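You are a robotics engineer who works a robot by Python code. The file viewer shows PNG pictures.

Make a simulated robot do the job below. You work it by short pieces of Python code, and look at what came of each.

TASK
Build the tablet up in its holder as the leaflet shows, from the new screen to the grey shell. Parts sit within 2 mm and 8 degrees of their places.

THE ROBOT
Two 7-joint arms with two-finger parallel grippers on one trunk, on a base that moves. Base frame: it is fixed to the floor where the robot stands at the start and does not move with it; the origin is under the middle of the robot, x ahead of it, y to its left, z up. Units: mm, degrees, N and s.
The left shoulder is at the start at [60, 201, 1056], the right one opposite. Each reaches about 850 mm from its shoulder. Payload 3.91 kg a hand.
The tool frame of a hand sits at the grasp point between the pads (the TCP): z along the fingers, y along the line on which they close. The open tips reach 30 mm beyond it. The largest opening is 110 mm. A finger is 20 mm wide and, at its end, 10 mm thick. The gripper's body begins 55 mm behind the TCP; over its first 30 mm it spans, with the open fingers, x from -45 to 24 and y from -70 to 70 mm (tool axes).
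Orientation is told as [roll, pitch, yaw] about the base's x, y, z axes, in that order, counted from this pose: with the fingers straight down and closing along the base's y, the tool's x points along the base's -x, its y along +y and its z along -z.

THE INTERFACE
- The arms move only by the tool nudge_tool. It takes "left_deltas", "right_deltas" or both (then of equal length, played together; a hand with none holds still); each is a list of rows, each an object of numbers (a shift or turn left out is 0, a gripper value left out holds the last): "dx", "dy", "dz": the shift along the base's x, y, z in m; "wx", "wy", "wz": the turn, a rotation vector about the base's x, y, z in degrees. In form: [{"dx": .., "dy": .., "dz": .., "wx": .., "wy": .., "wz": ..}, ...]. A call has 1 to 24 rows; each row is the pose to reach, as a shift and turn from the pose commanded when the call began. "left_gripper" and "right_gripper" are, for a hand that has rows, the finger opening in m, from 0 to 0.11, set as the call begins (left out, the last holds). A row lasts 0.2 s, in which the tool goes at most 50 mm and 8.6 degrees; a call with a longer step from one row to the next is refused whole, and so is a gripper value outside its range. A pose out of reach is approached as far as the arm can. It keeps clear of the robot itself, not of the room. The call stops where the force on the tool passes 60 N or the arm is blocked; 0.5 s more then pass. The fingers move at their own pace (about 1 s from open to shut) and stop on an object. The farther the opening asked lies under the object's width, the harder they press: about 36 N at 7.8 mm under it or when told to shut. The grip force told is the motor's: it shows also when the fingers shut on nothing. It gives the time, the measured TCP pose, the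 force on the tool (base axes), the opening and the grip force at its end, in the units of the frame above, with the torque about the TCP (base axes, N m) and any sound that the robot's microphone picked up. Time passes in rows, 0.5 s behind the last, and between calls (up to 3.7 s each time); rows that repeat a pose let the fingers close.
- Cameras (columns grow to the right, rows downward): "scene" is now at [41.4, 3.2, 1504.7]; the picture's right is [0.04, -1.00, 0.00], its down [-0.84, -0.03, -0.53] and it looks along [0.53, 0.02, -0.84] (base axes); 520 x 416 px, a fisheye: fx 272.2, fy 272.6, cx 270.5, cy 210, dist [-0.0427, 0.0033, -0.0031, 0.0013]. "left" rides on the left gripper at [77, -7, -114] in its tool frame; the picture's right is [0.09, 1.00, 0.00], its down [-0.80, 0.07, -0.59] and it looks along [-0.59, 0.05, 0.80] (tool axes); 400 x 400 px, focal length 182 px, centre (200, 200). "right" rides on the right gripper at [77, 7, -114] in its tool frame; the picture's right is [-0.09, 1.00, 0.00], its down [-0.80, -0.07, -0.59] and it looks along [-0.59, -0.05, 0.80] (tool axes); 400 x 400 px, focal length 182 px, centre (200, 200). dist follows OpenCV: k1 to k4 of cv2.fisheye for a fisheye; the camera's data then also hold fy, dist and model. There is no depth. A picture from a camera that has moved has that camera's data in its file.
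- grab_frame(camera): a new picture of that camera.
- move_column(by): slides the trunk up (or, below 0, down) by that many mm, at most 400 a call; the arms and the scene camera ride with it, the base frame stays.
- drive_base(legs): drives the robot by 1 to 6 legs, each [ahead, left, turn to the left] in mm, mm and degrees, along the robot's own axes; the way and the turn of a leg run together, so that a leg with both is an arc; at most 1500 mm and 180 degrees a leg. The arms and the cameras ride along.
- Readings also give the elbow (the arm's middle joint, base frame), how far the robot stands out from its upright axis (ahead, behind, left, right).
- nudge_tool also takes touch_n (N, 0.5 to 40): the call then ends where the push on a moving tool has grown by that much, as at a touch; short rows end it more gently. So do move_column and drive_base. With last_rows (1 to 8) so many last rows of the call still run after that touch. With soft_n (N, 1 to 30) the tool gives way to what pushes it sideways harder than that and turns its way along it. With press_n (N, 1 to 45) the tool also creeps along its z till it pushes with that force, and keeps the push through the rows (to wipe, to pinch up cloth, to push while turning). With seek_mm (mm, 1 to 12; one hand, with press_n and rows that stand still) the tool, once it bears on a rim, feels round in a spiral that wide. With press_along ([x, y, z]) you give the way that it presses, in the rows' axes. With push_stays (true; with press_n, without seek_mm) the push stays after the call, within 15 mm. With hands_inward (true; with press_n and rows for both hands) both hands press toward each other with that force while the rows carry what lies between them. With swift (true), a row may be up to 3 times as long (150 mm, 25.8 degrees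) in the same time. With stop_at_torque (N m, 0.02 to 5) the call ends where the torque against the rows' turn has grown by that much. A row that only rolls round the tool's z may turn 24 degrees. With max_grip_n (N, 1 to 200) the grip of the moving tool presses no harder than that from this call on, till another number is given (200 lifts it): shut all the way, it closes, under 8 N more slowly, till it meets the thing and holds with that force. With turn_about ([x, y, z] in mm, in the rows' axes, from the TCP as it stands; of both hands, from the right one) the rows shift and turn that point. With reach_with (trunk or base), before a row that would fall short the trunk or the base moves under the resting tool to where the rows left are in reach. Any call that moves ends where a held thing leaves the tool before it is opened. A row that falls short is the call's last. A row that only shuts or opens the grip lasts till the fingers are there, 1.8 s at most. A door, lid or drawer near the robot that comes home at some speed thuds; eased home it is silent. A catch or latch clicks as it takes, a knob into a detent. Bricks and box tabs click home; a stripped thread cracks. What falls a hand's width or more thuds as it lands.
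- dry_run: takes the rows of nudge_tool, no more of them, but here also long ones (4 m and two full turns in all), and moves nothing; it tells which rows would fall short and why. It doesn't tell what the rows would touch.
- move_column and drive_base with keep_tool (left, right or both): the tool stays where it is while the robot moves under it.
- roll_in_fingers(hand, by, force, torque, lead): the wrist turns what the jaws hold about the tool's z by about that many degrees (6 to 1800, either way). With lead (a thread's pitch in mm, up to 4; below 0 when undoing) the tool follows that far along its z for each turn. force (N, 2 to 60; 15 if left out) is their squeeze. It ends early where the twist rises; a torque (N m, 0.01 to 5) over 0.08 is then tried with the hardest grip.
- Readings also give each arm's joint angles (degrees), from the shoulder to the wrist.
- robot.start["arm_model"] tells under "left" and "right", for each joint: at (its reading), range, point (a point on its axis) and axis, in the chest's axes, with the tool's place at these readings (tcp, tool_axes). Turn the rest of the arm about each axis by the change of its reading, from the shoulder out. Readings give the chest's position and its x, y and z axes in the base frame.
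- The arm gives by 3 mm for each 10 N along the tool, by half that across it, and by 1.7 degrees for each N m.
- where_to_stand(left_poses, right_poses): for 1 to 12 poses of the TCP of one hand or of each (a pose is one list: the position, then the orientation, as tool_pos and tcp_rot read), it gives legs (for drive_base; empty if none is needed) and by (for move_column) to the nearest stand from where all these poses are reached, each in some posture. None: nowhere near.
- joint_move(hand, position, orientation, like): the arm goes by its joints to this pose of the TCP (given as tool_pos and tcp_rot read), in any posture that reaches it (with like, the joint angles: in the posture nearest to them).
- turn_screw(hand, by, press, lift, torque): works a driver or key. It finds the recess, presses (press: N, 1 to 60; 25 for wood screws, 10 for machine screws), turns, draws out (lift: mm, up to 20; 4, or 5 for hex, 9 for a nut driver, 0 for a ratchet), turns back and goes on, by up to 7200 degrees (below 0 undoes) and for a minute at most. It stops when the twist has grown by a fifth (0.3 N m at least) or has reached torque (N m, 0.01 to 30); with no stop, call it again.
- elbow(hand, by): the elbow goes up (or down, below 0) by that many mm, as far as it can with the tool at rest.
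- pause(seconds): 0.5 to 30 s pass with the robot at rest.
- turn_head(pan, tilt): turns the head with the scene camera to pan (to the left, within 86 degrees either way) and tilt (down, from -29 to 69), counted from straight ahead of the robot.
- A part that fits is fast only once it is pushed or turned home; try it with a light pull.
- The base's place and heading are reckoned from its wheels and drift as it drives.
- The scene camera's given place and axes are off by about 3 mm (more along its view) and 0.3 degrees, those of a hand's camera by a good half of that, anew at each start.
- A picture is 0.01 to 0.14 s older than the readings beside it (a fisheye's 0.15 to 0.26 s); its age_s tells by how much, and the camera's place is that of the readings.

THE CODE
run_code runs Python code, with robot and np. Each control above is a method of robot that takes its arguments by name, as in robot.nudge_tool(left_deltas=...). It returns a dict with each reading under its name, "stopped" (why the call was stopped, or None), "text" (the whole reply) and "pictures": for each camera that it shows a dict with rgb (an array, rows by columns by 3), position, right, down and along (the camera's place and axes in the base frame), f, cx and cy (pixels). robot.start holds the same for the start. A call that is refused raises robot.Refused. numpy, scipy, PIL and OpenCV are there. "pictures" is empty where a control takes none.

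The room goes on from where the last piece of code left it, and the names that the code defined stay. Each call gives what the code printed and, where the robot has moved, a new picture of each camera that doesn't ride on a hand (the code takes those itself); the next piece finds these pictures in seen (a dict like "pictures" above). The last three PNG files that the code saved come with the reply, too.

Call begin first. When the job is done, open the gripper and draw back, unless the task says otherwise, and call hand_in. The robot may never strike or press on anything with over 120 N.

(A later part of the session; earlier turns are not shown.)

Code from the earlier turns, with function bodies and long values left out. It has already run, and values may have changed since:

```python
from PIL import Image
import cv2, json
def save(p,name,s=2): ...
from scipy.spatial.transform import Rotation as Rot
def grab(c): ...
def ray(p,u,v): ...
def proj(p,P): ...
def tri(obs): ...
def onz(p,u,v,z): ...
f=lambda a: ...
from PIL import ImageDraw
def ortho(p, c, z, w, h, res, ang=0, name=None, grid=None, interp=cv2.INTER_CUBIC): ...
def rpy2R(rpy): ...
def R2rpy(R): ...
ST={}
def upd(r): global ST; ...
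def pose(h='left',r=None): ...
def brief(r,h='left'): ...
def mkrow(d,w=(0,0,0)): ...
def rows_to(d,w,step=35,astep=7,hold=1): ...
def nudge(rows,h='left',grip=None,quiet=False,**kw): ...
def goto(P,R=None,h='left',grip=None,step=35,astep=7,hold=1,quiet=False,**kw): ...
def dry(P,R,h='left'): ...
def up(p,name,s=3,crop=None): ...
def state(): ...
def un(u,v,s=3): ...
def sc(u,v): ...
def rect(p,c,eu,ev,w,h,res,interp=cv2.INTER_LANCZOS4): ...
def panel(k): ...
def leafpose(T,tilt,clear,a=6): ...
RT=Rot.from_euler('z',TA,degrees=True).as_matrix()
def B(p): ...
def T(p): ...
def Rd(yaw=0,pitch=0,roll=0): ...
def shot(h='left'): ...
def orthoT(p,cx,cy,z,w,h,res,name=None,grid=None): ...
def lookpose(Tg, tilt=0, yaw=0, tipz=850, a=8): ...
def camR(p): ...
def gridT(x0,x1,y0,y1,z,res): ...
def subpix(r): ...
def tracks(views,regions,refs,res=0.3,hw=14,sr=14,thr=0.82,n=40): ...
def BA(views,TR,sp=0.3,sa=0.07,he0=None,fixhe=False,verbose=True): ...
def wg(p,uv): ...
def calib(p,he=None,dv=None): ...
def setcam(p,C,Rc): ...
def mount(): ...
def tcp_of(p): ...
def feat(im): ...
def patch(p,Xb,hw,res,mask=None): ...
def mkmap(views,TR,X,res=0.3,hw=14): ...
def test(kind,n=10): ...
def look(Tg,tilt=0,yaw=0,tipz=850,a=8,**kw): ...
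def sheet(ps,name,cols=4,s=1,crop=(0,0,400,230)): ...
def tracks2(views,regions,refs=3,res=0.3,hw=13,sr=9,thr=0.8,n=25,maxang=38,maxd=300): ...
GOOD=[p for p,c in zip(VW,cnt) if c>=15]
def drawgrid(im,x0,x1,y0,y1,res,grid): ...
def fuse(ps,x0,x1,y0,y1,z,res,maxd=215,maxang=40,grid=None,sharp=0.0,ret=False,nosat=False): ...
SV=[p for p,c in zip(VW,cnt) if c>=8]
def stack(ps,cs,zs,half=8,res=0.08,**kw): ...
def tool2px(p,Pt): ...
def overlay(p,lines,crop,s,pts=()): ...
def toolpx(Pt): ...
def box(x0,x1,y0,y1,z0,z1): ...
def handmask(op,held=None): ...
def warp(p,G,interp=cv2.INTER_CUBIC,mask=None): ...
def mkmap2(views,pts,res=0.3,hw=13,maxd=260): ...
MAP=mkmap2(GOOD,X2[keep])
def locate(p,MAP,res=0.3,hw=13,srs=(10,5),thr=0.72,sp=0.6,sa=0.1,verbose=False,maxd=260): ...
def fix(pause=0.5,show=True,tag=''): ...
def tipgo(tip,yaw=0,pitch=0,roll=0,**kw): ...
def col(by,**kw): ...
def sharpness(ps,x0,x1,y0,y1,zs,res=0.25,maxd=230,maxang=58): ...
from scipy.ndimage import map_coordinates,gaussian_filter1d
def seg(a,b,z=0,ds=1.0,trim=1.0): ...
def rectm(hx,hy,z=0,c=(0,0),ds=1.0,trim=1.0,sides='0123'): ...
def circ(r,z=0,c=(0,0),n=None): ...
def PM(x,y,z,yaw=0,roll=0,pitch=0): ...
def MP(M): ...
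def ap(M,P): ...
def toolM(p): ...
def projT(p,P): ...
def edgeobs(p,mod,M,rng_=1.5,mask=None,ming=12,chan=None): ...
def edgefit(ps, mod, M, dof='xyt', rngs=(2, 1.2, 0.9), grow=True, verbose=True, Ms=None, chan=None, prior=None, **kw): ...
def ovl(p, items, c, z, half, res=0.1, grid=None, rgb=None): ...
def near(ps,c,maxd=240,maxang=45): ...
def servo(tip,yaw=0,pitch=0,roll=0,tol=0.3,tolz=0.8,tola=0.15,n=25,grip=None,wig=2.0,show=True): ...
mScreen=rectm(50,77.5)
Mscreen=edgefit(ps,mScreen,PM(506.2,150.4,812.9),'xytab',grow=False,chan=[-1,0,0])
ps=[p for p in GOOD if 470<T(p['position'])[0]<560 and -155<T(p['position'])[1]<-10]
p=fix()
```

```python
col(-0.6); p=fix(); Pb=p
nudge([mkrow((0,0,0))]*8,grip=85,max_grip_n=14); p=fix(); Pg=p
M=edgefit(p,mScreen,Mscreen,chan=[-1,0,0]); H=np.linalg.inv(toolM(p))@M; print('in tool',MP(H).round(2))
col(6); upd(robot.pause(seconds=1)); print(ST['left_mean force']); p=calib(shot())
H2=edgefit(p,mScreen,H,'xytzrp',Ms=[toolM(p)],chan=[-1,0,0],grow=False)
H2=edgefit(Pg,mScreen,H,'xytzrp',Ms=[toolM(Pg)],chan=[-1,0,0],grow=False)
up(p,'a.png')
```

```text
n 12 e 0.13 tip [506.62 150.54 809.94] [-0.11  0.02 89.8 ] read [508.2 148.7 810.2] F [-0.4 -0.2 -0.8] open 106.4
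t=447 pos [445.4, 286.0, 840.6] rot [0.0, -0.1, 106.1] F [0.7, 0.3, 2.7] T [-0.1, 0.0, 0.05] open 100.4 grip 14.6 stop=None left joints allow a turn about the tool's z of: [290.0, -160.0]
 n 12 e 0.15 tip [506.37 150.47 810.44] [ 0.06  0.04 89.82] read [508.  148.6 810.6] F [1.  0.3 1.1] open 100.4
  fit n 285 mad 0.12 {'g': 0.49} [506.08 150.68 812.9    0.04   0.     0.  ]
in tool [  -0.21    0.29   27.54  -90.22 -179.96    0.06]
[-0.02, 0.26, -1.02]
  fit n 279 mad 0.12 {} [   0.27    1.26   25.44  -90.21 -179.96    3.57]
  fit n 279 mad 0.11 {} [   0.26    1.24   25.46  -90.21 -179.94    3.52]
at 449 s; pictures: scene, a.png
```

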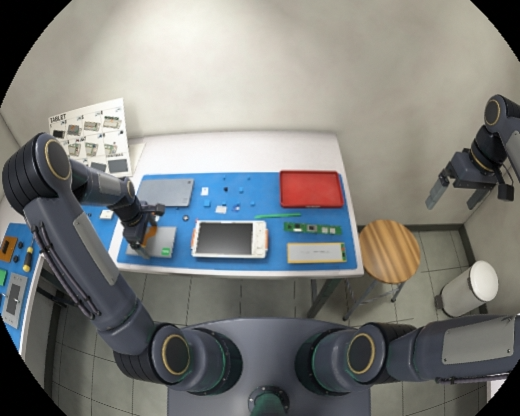

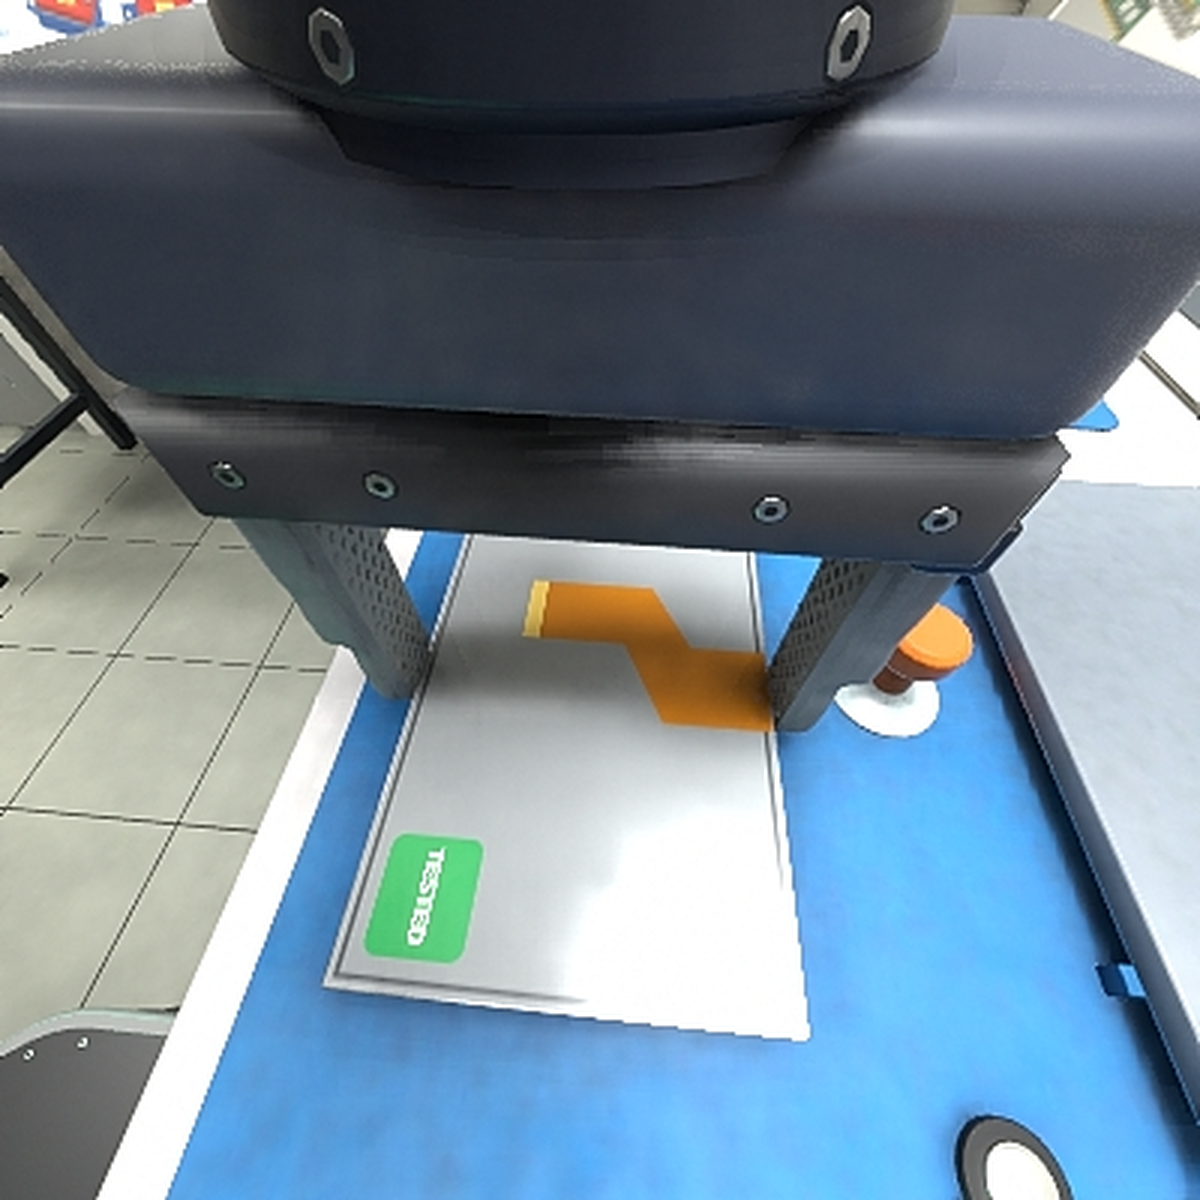

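```python
def dropmap(x0,x1,y0,y1,z0=0,z1=2000):
    global MAP
    n=len(MAP); MAP=[m for m in MAP if not(x0<T(m[0])[0]<x1 and y0<T(m[0])[1]<y1 and z0<m[0][2]<z1)]; print('map',n,len(MAP))
dropmap(450,562,66,235)
def toolfor(Mt,H):
    W=Mt@np.linalg.inv(H); e=R2rpy(W[:3,:3]); return W[:3,3]+30*W[:3,2],e
H=PM(-0.2,0.25,27.5,-90.1,180,0)
HELD=ap(H,box(-52,52,-80,80,-4,0.5))
tip,e=toolfor(PM(515.35,-82.2,831,-0.16),H); print(tip,e)
tipgo([506,150,862],yaw=90,quiet=True,step=15)
tipgo([tip[0],tip[1],860],yaw=e[2],quiet=True,step=25)
tipgo([tip[0],tip[1],840],yaw=e[2],quiet=True,step=10)
p=fix(); 
H2=edgefit(p,mScreen,H,'xyt',Ms=[toolM(p)],chan=[-1,0,0])
up(p,'a.png')
```

```text
map 234 221
[515.59908986 -82.4011324  828.5       ] [ 0.    0.   89.74]
 n 29 e 0.14 tip [515.67 -81.86 838.68] [-0.25  0.27 89.83] read [516.1 -83.  839.9] F [ 0.9 -0.1  0.2] open 100.4
  fit n 202 mad 0.12 {'g': 0.14} [   0.17    0.61   27.5   -90.04 -180.      0.  ]
at 456 s; pictures: scene, a.png
```

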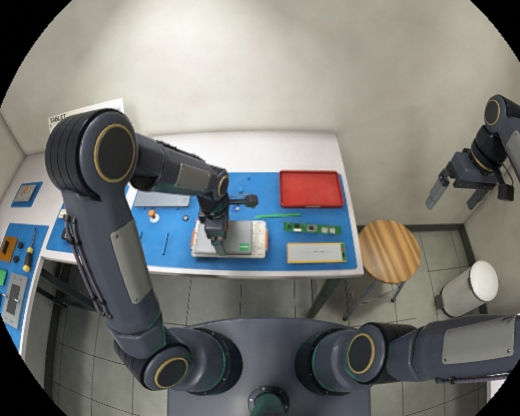

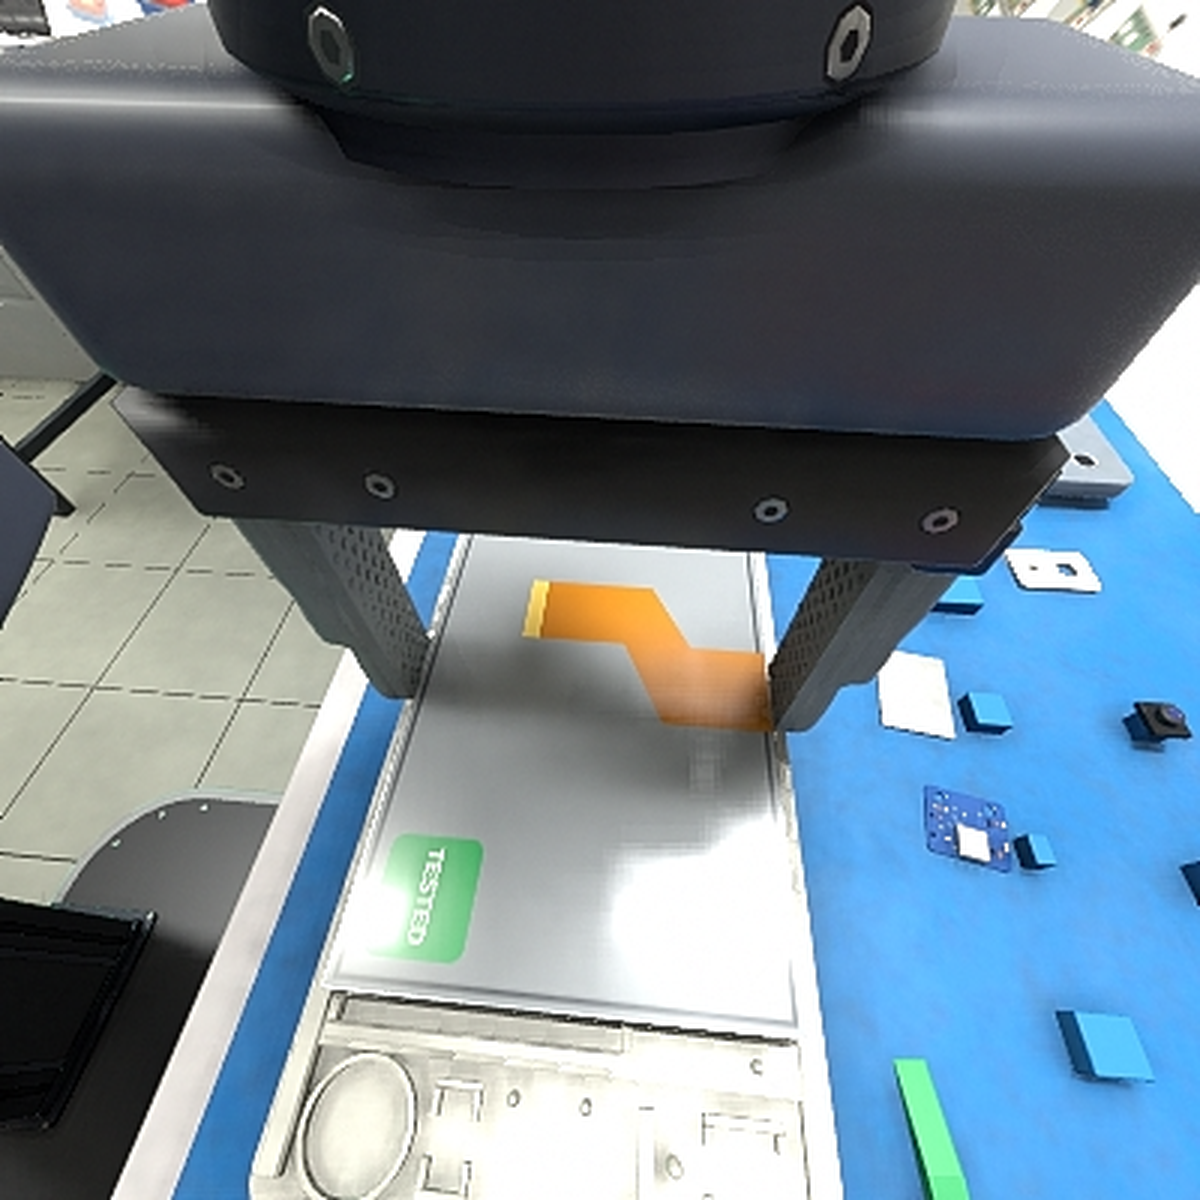

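```python
p=servo([tip[0],tip[1],835.5],yaw=e[2],tol=0.25,tola=0.12)
def force(s=1.0):
    upd(robot.pause(seconds=s)); return T(ST['left_mean force'])
def lower(zs,tip,tol=0.5,fmax=2.5,F0=None):
    p=fix(show=False)
    F0=force() if F0 is None else F0
    for z in zs:
        r=col(z-p['tip'][2],touch_n=3); F=force(0.8)-F0; p=fix(pause=0,show=False); er=p['tip'][:2]-tip[:2]
        print(' want z %.1f'%z,'tip',p['tip'].round(2),'err',er.round(2),R2rpy(p['R']).round(2),'dF',F.round(1),'n',p['nloc'])
        if r['stopped'] or abs(F[2])>fmax or abs(er).max()>tol: break
    return p
p=lower([832.8,831,829.6],tip,tol=0.6)
up(p,'a.png',4,(80,0,320,230))
```

```text
servo gave up
servo it 24 n 30 e 0.19 tip [515.26 -82.64 835.64] err [ 0.34  0.24 -0.14] [ 0.28 -0.17 89.86] F [-0.1  0.5 -1.5] open 100.4
 want z 832.8 tip [515.15 -82.09 832.74] err [-0.45  0.31] [ 0.28 -0.27 89.85] dF [ 0.1  0.3 -0.1] n 31
 want z 831.0 tip [515.31 -82.45 831.09] err [-0.29 -0.05] [ 0.3  -0.16 89.84] dF [-0.2  0.  -0.7] n 31
 want z 829.6 tip [515.19 -81.98 830.27] err [-0.41  0.42] [ 0.28 -0.17 89.85] dF [ 0.2 -0.  -0.4] n 32
at 484 s; pictures: scene, a.png
```

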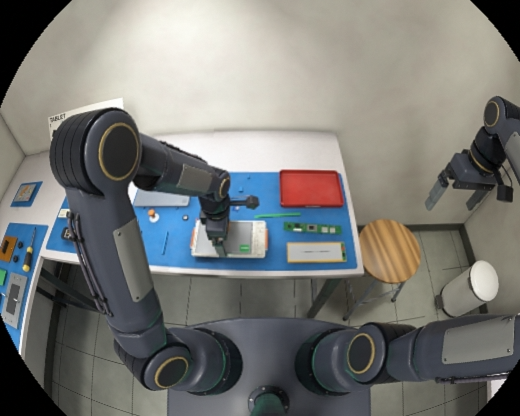

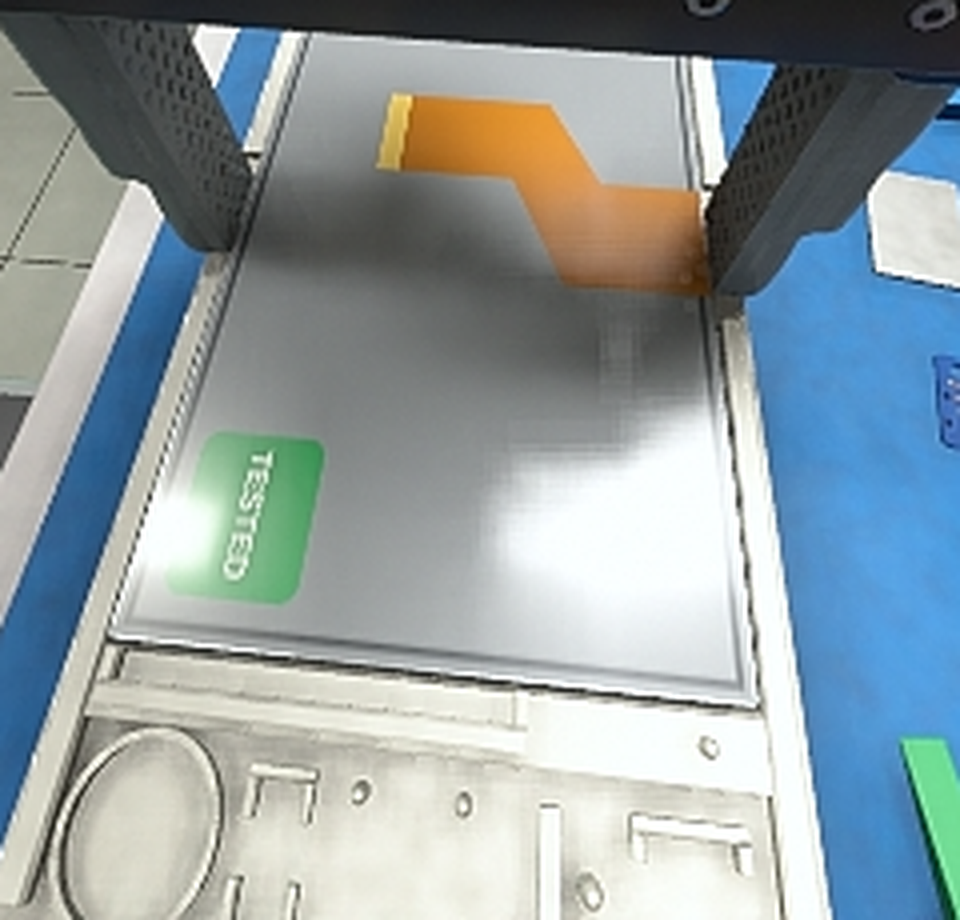

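```python
p=lower([829.3,828.6,828.0,827.4],tip,tol=0.9,fmax=2.0)
H2=edgefit(p,mScreen,H,'xyt',Ms=[toolM(p)],chan=[-1,0,0])
up(p,'a.png',4,(80,0,320,230))
```

```text
col stopped: the force on the tool changed by as much as was asked; the commanded pose is now the measured one
['heard: snap']
 want z 829.3 tip [515.44 -82.19 829.01] err [-0.16  0.21] [ 0.09 -0.16 89.83] dF [ 1.   2.3 -1.2] n 30
  fit n 282 mad 0.11 {'g': 0.43} [  -0.23    0.31   27.5   -90.06 -180.      0.  ]
at 488 s; pictures: scene, a.png
```

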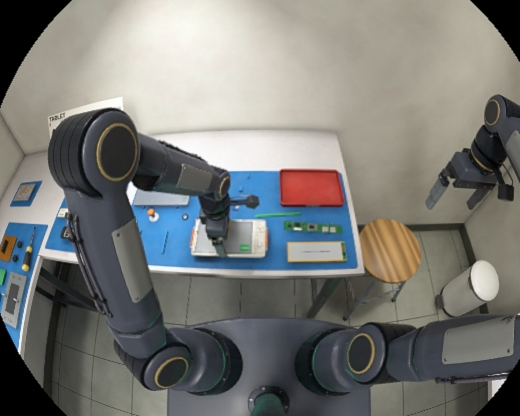

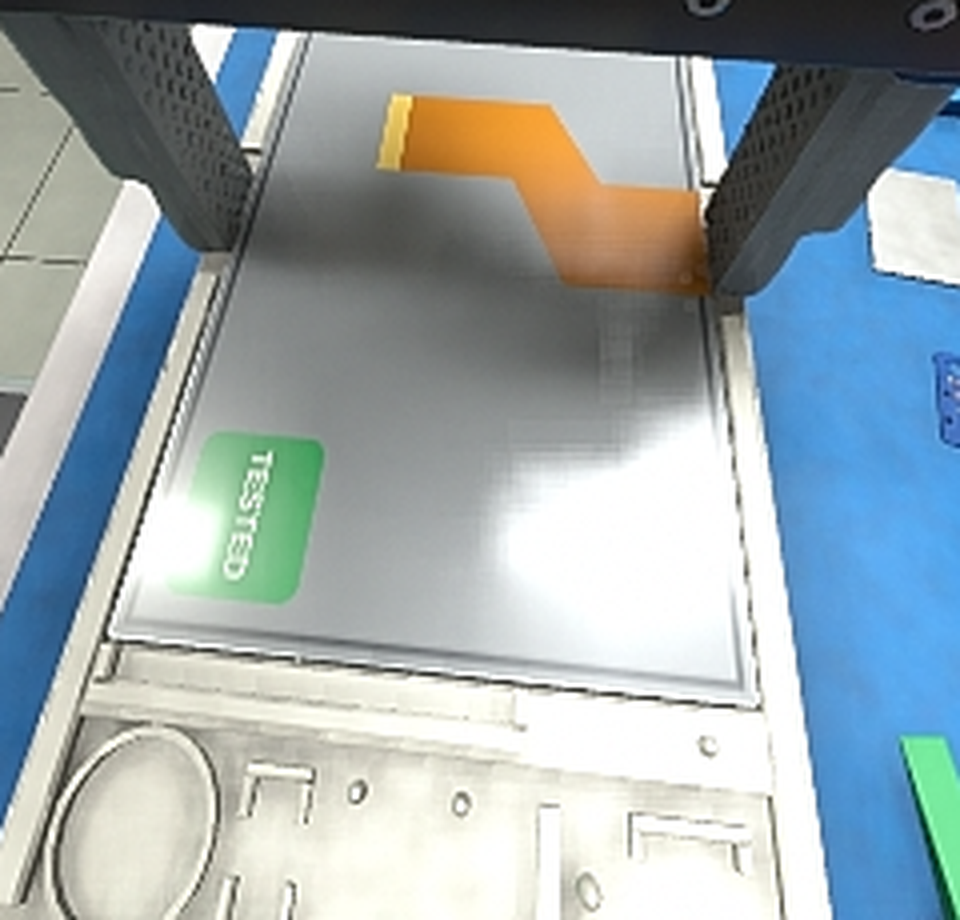

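```python
col(-1.0); print(force().round(1)); p=fix(pause=0)
nudge([mkrow((0,0,0))]*5,grip=107); HELD=None
col(25); p=fix()
mFlex=np.vstack([rectm(11.3,12.4,0,(-33,-59),trim=3),seg((22,-12.4),(48,-12.4)),seg((48,12.4),(30,12.4)),seg((14,34.4),(-16,34.4)),seg((-16,12.4),(7,12.4))])
print('on mat'); Mf0=edgefit(Pb,mFlex,Mscreen,'xyt',grow=False); print('placed'); Mf1=edgefit(p,mFlex,PM(515.35,-82.2,831.4,-.16),'xyt',grow=False)
up(p,'a.png',3)
```

```text
[0.2 2.4 1.5]
 n 31 e 0.16 tip [515.55 -82.1  828.9 ] [ 0.09 -0.18 89.82] read [516.6 -83.1 828.7] F [ 0.   1.6 -0.1] open 100.4
t=491 pos [519.0, 65.1, 859.9] rot [0.2, -0.4, 106.2] F [-0.2, 0.2, 0.3] T [0.03, -0.02, -0.06] open 107.3 grip 0.2 stop=None left joints allow a turn about the tool's z of: [330.0, -120.0]
 n 39 e 0.19 tip [514.91 -82.23 852.96] [ 0.14 -0.24 89.85] read [516.6 -82.7 853.9] F [ 0.7 -0.4 -0.6] open 107.3
on mat
  fit n 165 mad 0.09 {} [506.08 150.62 812.9   -0.18   0.     0.  ]
placed
  fit n 153 mad 0.13 {} [515.07 -81.96 831.4   -0.03   0.     0.  ]
at 492 s; pictures: scene, a.png
```

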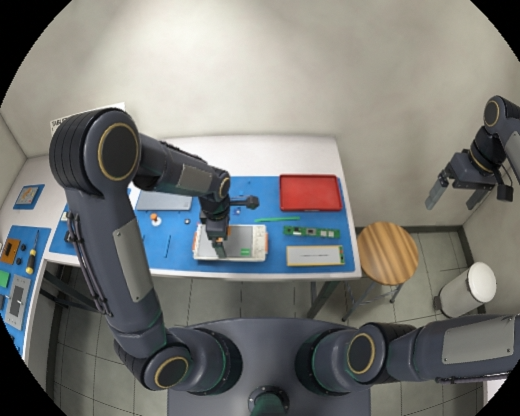

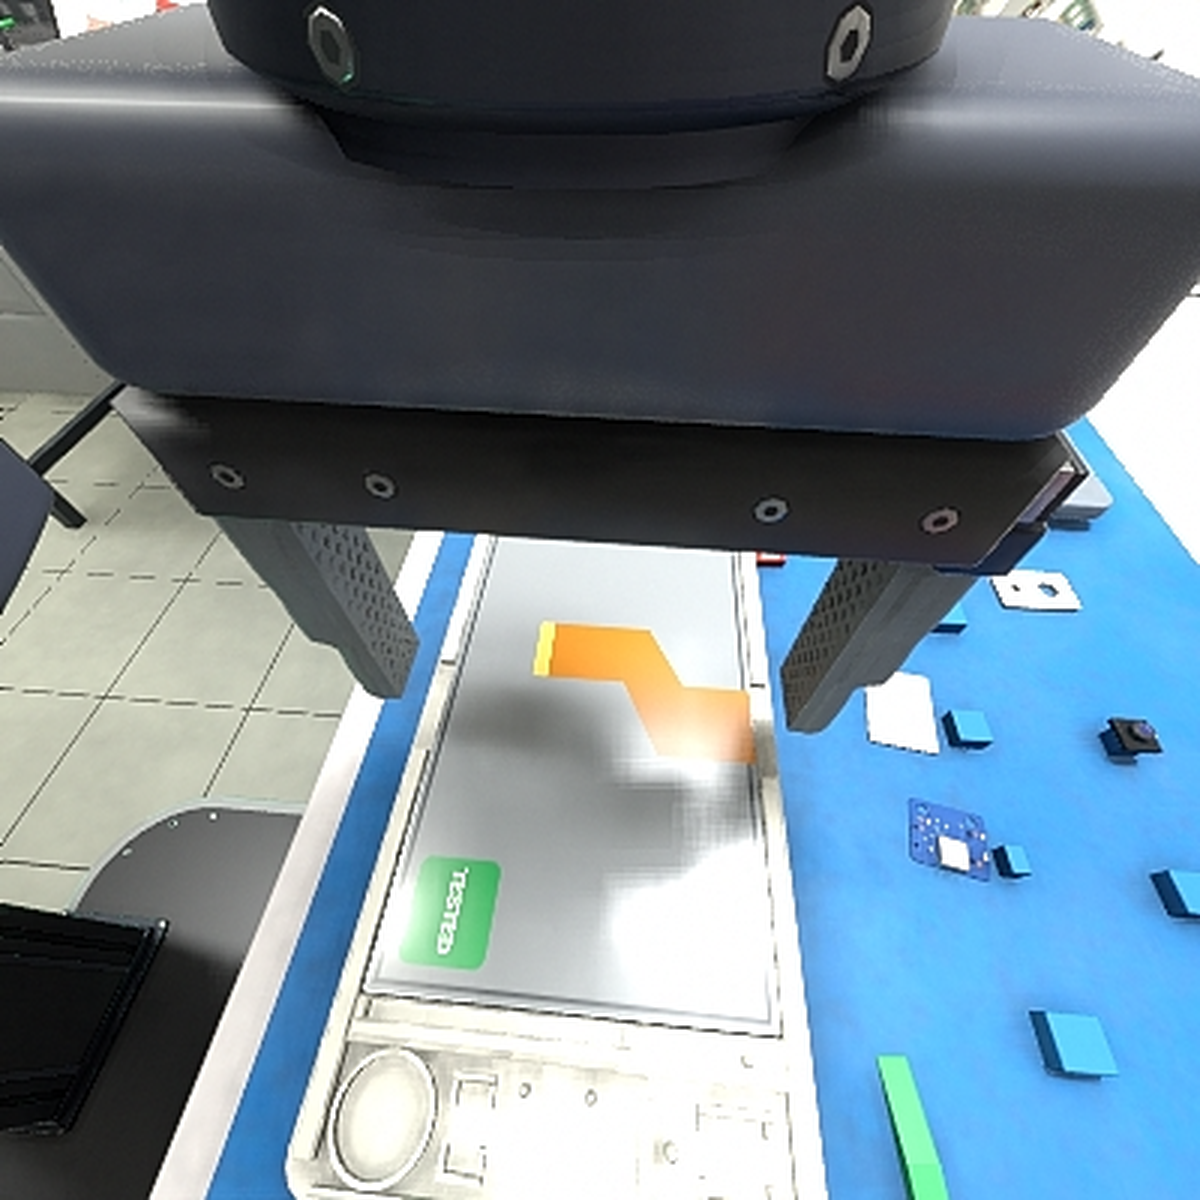

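```python
dropmap(459,571,-165,1)
def look2(Tg,tilt=0,yaw=0,tipz=855,a=6):
    P,R=lookpose(Tg,tilt,yaw,tipz,a); goto(P,R,quiet=True)
    if ST['stopped']: brief(ST)
    return fix()
C4=[p]
for tg,ti,ya,tz in [([500,-150,831],20,80,856),([500,-160,831],0,40,856),([500,-150,831],25,0,856),([515,-80,831],0,0,865),([515,-80,831],25,0,865),([500,-10,831],0,0,858),([500,-10,831],22,0,858),([500,-5,831],0,80,858),([500,-20,831],0,-50,858)]:
    C4.append(look2(tg,ti,ya,tz))
print(ST['left_joint angles'])
zs=np.arange(826,838,0.5)
print('label',sharpness(C4,469,495,-155,-127,zs,maxd=250),'flex',sharpness(C4,489,545,-97,-45,zs,maxd=250))
Image.fromarray(fuse(C4,450,580,-205,20,831.3,0.15,maxang=50,maxd=220,grid=10,sharp=0.8,nosat=True)).save('a.png')
```

```text
map 221 208
 n 35 e 0.14 tip [502.16 -95.24 858.86] [ -0.11 -19.87  79.99] read [501.9 -95.3 858.7] F [ 0.2 -0.5 -0.3] open 107.3
 n 40 e 0.15 tip [ 541.52 -115.42  856.53] [-0.04  0.01 39.93] read [ 542.4 -116.3  855.8] F [ 0.1  0.8 -0.3] open 107.3
 n 61 e 0.16 tip [ 552.9  -144.25  859.84] [ -0.12 -24.93  -0.04] read [ 552.9 -144.3  859.1] F [-0.   0.6  0.1] open 107.3
 n 50 e 0.12 tip [574.94 -72.77 864.02] [-0.08  0.07  0.09] read [573.3 -71.8 863.9] F [-0.8 -0.2  0. ] open 107.3
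 n 40 e 0.11 tip [564.58 -73.07 872.  ] [ -0.05 -24.89  -0.24] read [563.8 -74.5 871. ] F [-0.9 -0.9  0.3] open 107.3
 n 25 e 0.17 tip [559.24  -0.67 856.87] [-0.25  0.13 -0.09] read [559.4  -0.8 856.2] F [ 0.4  1.  -0.6] open 107.3
 n 16 e 0.21 tip [552.51  -3.87 863.54] [ -0.1  -22.02   0.01] read [552.8  -3.6 863. ] F [-0.4  0.5 -0.1] open 107.3
 n 18 e 0.15 tip [503.73  55.15 858.81] [ 0.01 -0.15 80.02] read [503.3  54.8 858.6] F [ 0.3 -0.1 -0.1] open 107.3
 n 31 e 0.13 tip [542.02 -62.   860.  ] [ -0.12   0.05 -49.82] read [542.4 -61.5 860. ] F [-0.3 -0.4  0.8] open 107.3
[0.3, 36.7, 13.7, 109.0, -39.9, 46.8, -8.2]
label (831.39, 0.93, 4) flex (831.27, 0.85, 8)
at 519 s; pictures: scene, a.png
```

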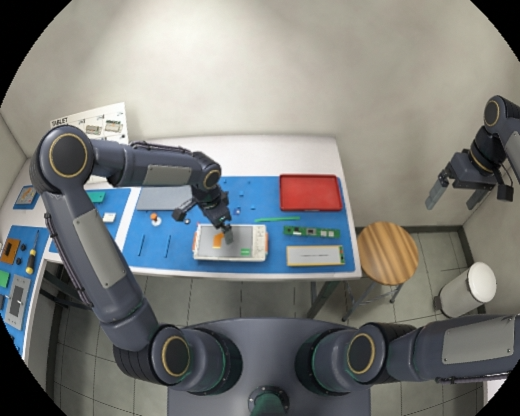

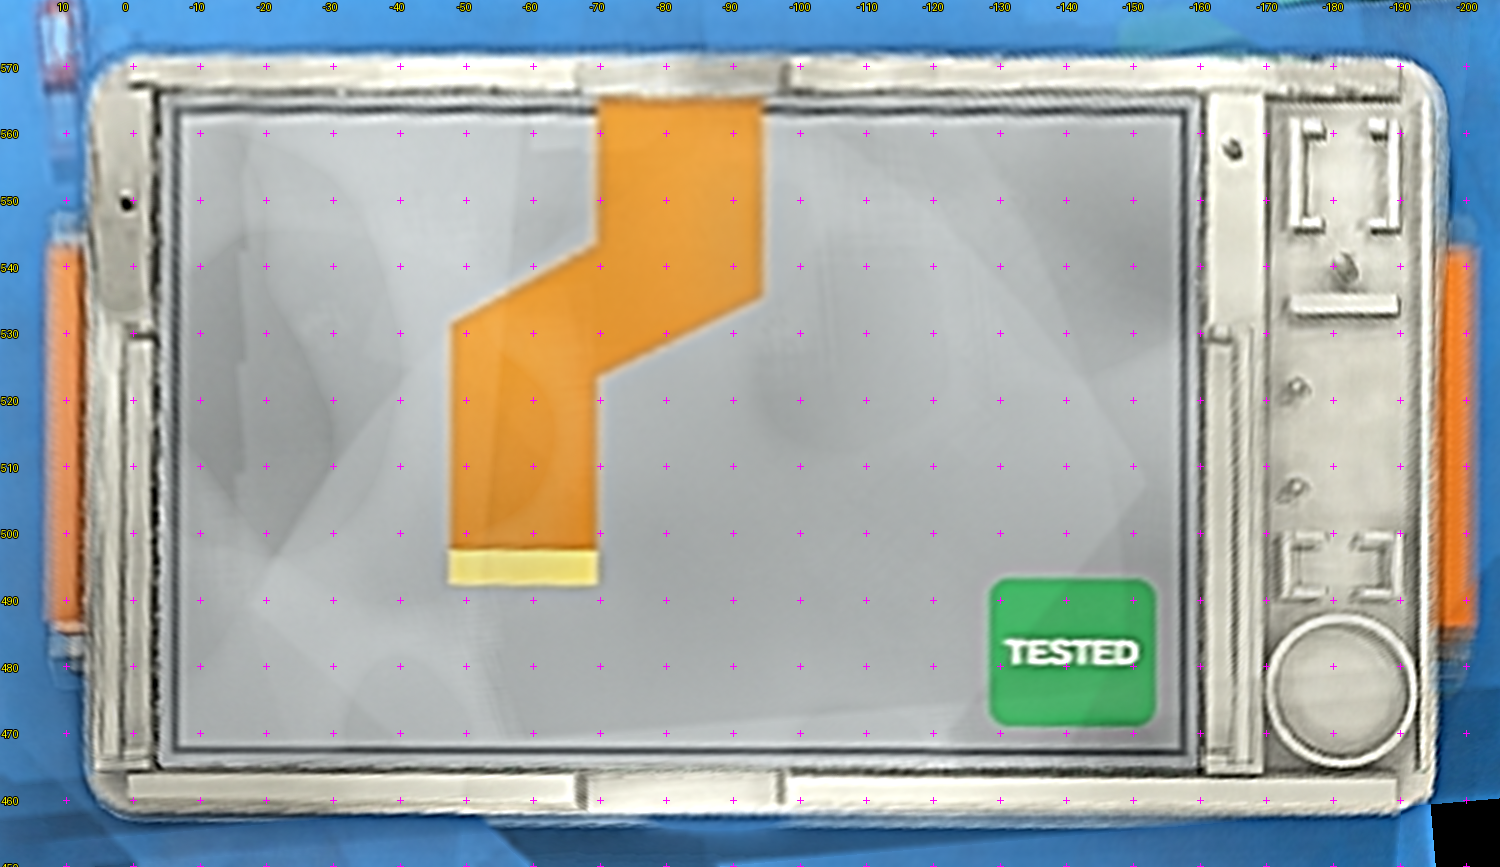

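```python
FA=GOOD+C4
a=stack(FA,[(528,-1),(468,-1),(528,-164),(468,-164)],[831,831.8,832.4,833,833.6,834.2],half=7,res=0.056,maxd=200,grid=2)
Image.fromarray(a).save('a.png')
mBat=rectm(30,82.5,trim=3)
ps=[p for p in SV if 452<T(p['position'])[0]<508 and -420<T(p['position'])[1]<-260]; print(len(ps))
Mbat=edgefit(ps,mBat,PM(479.7,-340,813.6),'xytab',grow=False,chan=[-1,-.3,1])
mBatIn=np.vstack([seg((25.3,-65),(25.3,75)),seg((-25.3,75),(-25.3,-65)),seg((24,78.3),(-24,78.3))])
ps=near(SV,[480,-340,813],260,55)
_=edgefit(ps,mBatIn,PM(479.7,-340,813.6),'xytza',grow=False,chan=[0,0,-1])
```

```text
3
  fit n 462 mad 0.07 {'a': -0.03, 'b': -0.01} [ 479.53 -339.74  813.6    -0.06    0.      0.  ]
  fit n 3211 mad 0.08 {'a': -0.07} [ 479.64 -338.82  813.54   -0.12    0.      0.  ]
at 519 s; pictures: a.png
```

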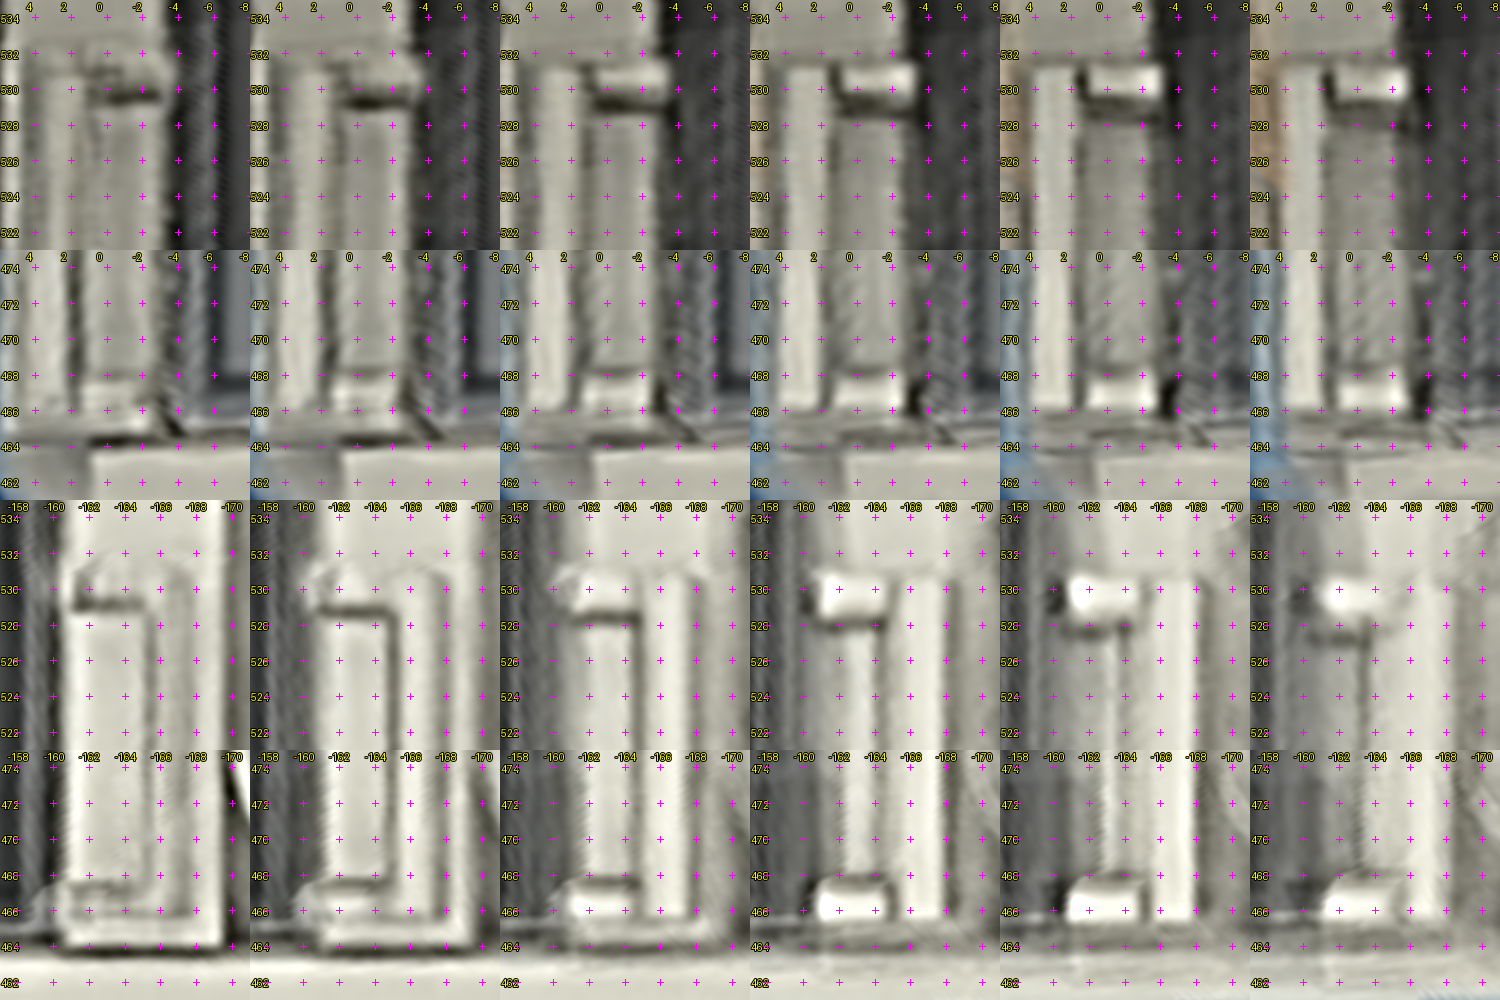

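```python
def addmap(ps,x0,x1,y0,y1,z,n=12,q=0.05):
    global MAP
    res=0.3; a=fuse(ps,x0-6,x1+6,y0-6,y1+6,z,res,maxd=240,maxang=45); g=feat(a).mean(2); m=np.zeros(g.shape,np.uint8); m[20:-20,20:-20]=1
    cs=cv2.goodFeaturesToTrack(g,n,q,14,mask=m,blockSize=9)
    if cs is None: return
    pts_=[B([x1+6-i*res,y1+6-j*res,z]) for j,i in cs[:,0]]
    M=mkmap2(ps,pts_); MAP+=M; print('added',len(M))
addmap(C4,469,495,-155,-127,831.35,8); addmap(C4,489,560,-98,-45,831.3,10)
# the frame's white features as they look now
old=[m[0] for m in MAP if 455<T(m[0])[0]<575 and -210<T(m[0])[1]<25 and m[0][2]>822]
def refresh(ps,sel):
    k=0
    for m in MAP:
        if sel(T(m[0])):
            e=mkmap2(ps,[m[0]])
            if e: m[1].extend(e[0][1]); k+=1
    print('refreshed',k)
def servo(tip,yaw=0,pitch=0,roll=0,tol=0.3,tolz=0.8,tola=(0.3,0.3,0.15),n=25,grip=None,wig=2.0,show=True):
    tip=np.array(tip,float); Rt=RT.T@Rd(yaw,pitch,roll); cum=np.zeros(3); cw=np.zeros(3); off=[]; offw=[]; tol=np.broadcast_to(tol,2); tola=np.broadcast_to(tola,3)
    for it in range(n):
        p=fix(pause=0 if it else 0.5,show=False); e=tip-p['tip']; w=Rot.from_matrix(Rt@p['R'].T).as_rotvec(degrees=True); k=1+max(0,it-12)*0.05
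        if (abs(e[:2])<tol*k).all() and abs(e[2])<tolz and (abs(w)<tola*k).all(): break
        if it==n-1: print('servo gave up'); break
        if np.linalg.norm(e)>3: off=[]
        if np.linalg.norm(w)>0.8: offw=[]
        off.append(p['tip']-cum); d=tip-(np.mean(off[-6:],0)+cum)
        offw.append(w+cw); w=np.mean(offw[-3:],0)-cw
        dt=d-np.cross(np.radians(w),30*p['R'][:,2])
        k=max(1,int(np.ceil(max(np.linalg.norm(d)/15,np.linalg.norm(w)/5))))
        rows=[mkrow(B(dt*(i+1)/k+[0,0,wig]),B(w*(i+1)/k)) for i in range(k)]+[mkrow(B(dt),B(w))]*3
        r=nudge(rows,grip=grip,quiet=True); cum+=d; cw+=w
        if r['stopped']: brief(r); break
    if show: print('servo it',it,'n',p['nloc'],'e %.2f'%p['eloc'],'tip',p['tip'].round(2),'err',e.round(2),R2rpy(p['R']).round(2),'F',p['F'].round(1),'open',p['open'])
    return p
tipgo([500,-200,880],yaw=30,quiet=True,grip=70)
tipgo([479.6,-339.8,860],yaw=90,quiet=True)
tipgo([479.6,-339.8,828],yaw=90,quiet=True,step=12)
print(ST['left_joint angles'])
p=servo([479.55,-339.75,819],yaw=89.9,tol=(0.35,0.8))
col(810.3-p['tip'][2],touch_n=4); p=fix(); Pb=p
M=edgefit(p,mBat,Mbat,chan=[-1,-.3,1])
up(p,'a.png')
```

```text
added 4
added 7
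[-53.9, 60.9, -12.0, 91.7, -4.4, 42.6, 140.2]
servo it 3 n 52 e 0.20 tip [ 479.29 -339.98  818.57] err [0.26 0.23 0.43] [ 0.1  -0.07 89.8 ] F [-1.  -0.1  0.1] open 70.1
 n 47 e 0.17 tip [ 479.53 -340.54  810.24] [ 0.11 -0.07 89.78] read [ 480.9 -341.7  809.6] F [-0.   1.3 -0.7] open 70.1
  fit n 303 mad 0.05 {'g': -0.19} [ 479.75 -340.02  813.6    -0.18    0.      0.  ]
at 532 s; pictures: scene, a.png
```

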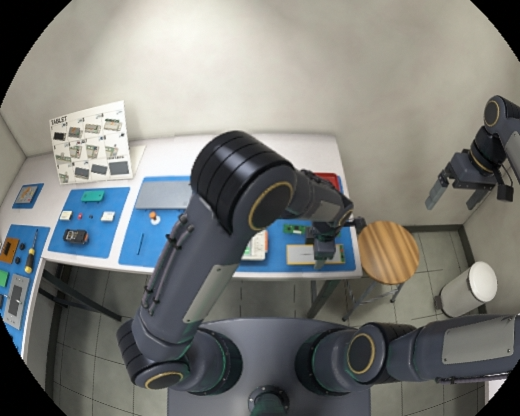

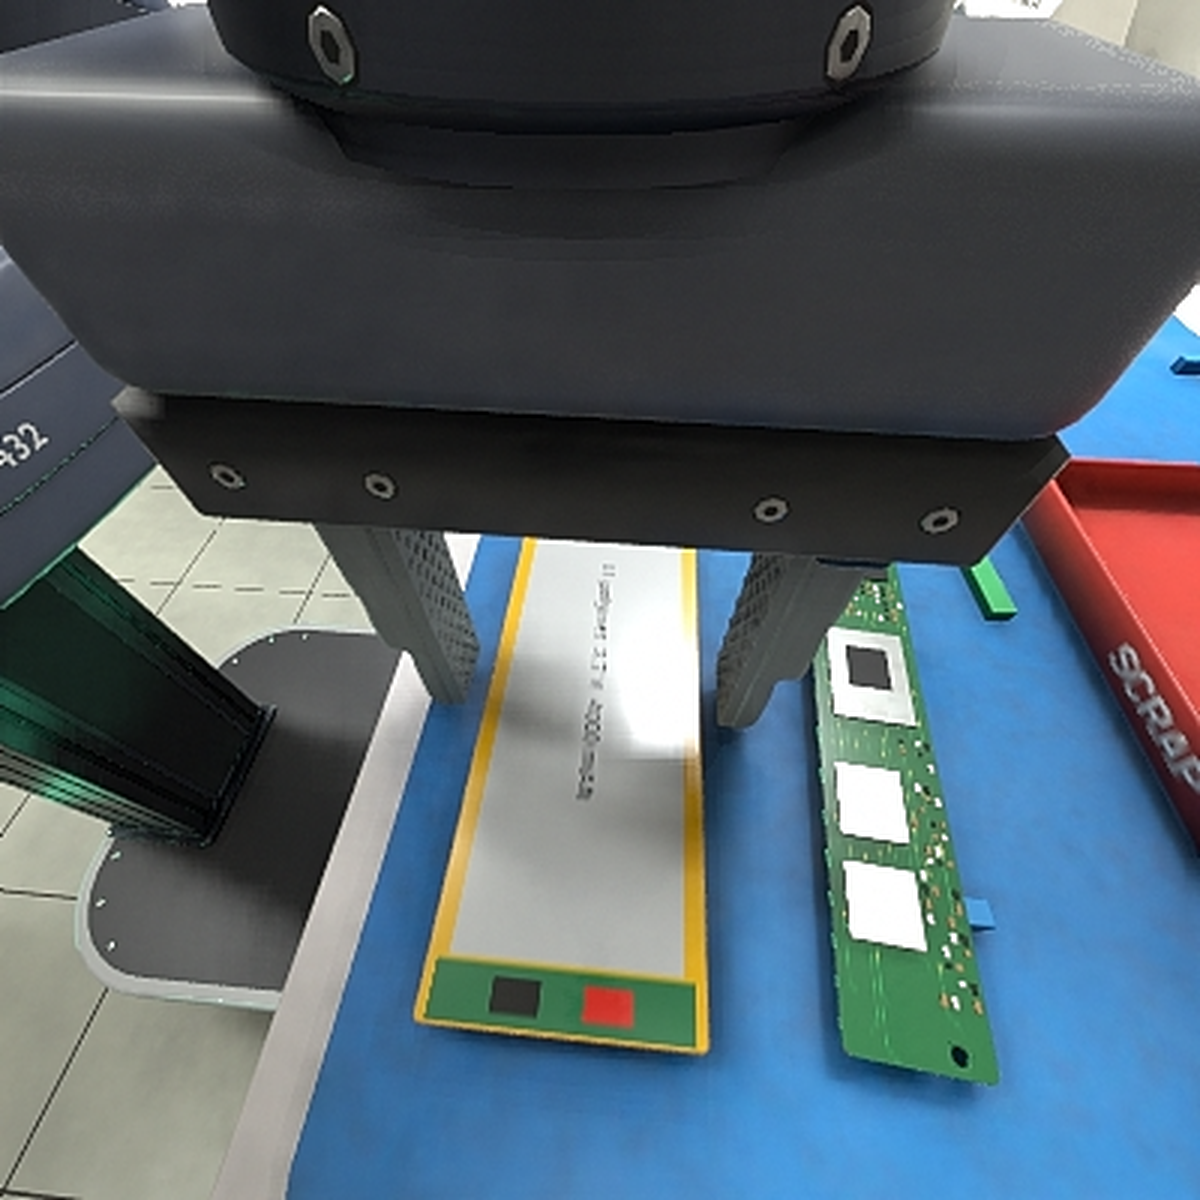

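```python
nudge([mkrow((0,0,0))]*8,grip=45,max_grip_n=14); p=fix(); Pg=p
M=edgefit(p,mBat,Mbat,chan=[-1,-.3,1]); H=np.linalg.inv(toolM(p))@M; print('in tool',MP(H).round(2))
col(7); print(force()); p=calib(shot())
H2=edgefit(p,mBat,H,'xyt',Ms=[toolM(p)],chan=[-1,-.3,1])
up(p,'a.png',4,(80,0,320,230))
```

```text
t=534 pos [557.8, -191.5, 839.5] rot [-0.1, -0.5, 106.3] F [0.6, 0.2, -0.6] T [0.02, 0.03, -0.01] open 59.5 grip 13.2 stop=None left joints allow a turn about the tool's z of: [350.0, -70.0]
 n 55 e 0.19 tip [ 479.79 -340.22  809.76] [-0.06 -0.36 89.97] read [ 481.1 -341.   809.5] F [-0.1 -0.1 -0.5] open 59.5
  fit n 231 mad 0.04 {'g': -0.21} [ 479.58 -339.9   813.6    -0.09    0.      0.  ]
in tool [ -0.34   0.21  26.16 -89.94 179.64  -0.06]
[ 0.04632988  0.29908785 -0.63      ]
  fit n 229 mad 0.05 {'g': -0.21} [ -0.34   0.18  26.16 -89.91 179.64  -0.05]
at 537 s; pictures: scene, a.png
```

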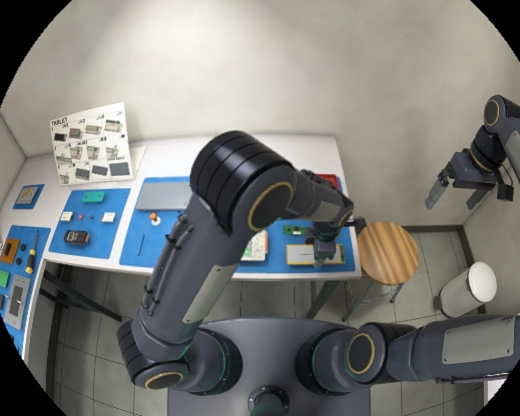

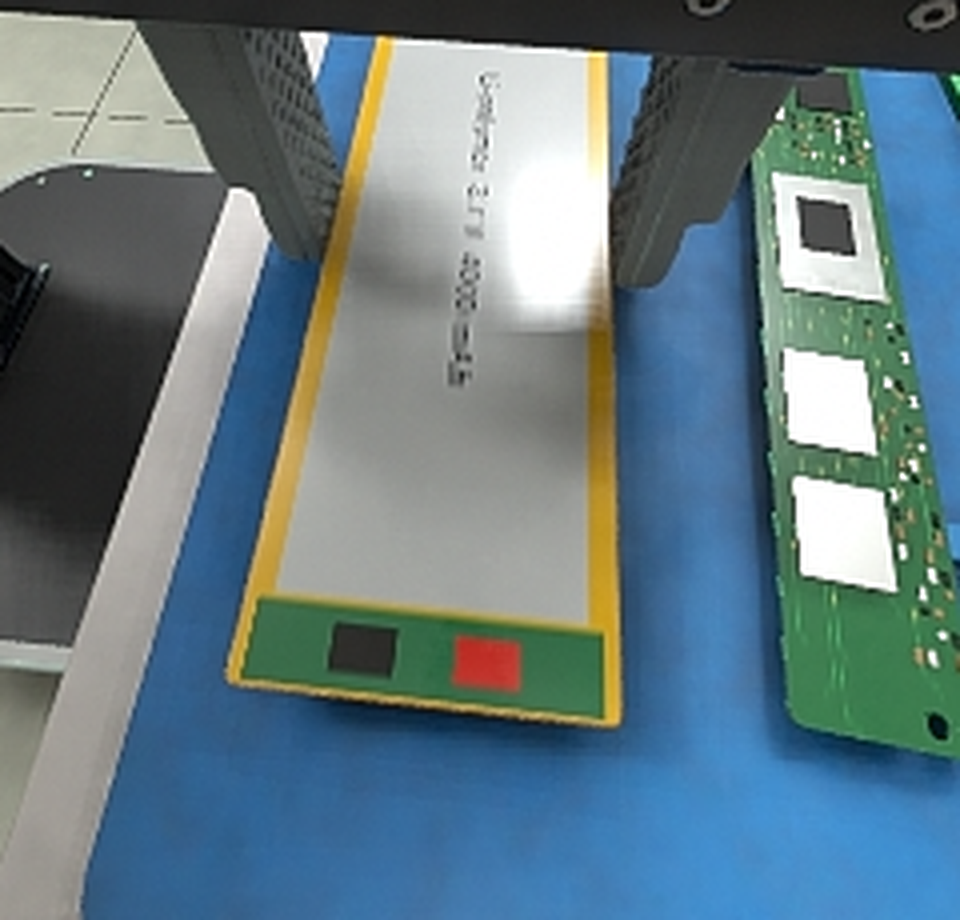

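```python
dropmap(445,515,-428,-252)
H=PM(-0.3,0.2,26.2,-89.95,179.8,0); HELD=ap(H,box(-31.5,31.5,-84,84,-5,0.5))
tip,e=toolfor(PM(498.45,-82.15,835.4,-0.17),H); print(tip,e)
tipgo([479.6,-339.8,858],yaw=90,quiet=True,step=15)
tipgo([tip[0],tip[1],858],yaw=e[2],quiet=True,step=25)
tipgo([tip[0],tip[1],841],yaw=e[2],quiet=True,step=8)
p=servo([tip[0],tip[1],836.5],roll=e[0],pitch=e[1],yaw=e[2],tol=0.25)
H2=edgefit(p,mBat,H,'xyt',Ms=[toolM(p)],chan=[0,0,1])
up(p,'a.png',4,(80,0,320,230))
```

```text
map 219 195
[498.64941061 -82.43715198 831.59897657] [-0.00017453 -0.19999992 89.8800003 ]
servo it 18 n 29 e 0.18 tip [498.44 -82.52 836.23] err [0.21 0.09 0.27] [-0.01 -0.26 89.78] F [-0.2 -0.7 -1.7] open 59.5
  fit n 190 mad 0.09 {'g': 0.78} [ -0.58   1.37  26.2  -90.14 179.8   -0.  ]
at 560 s; pictures: scene, a.png
```

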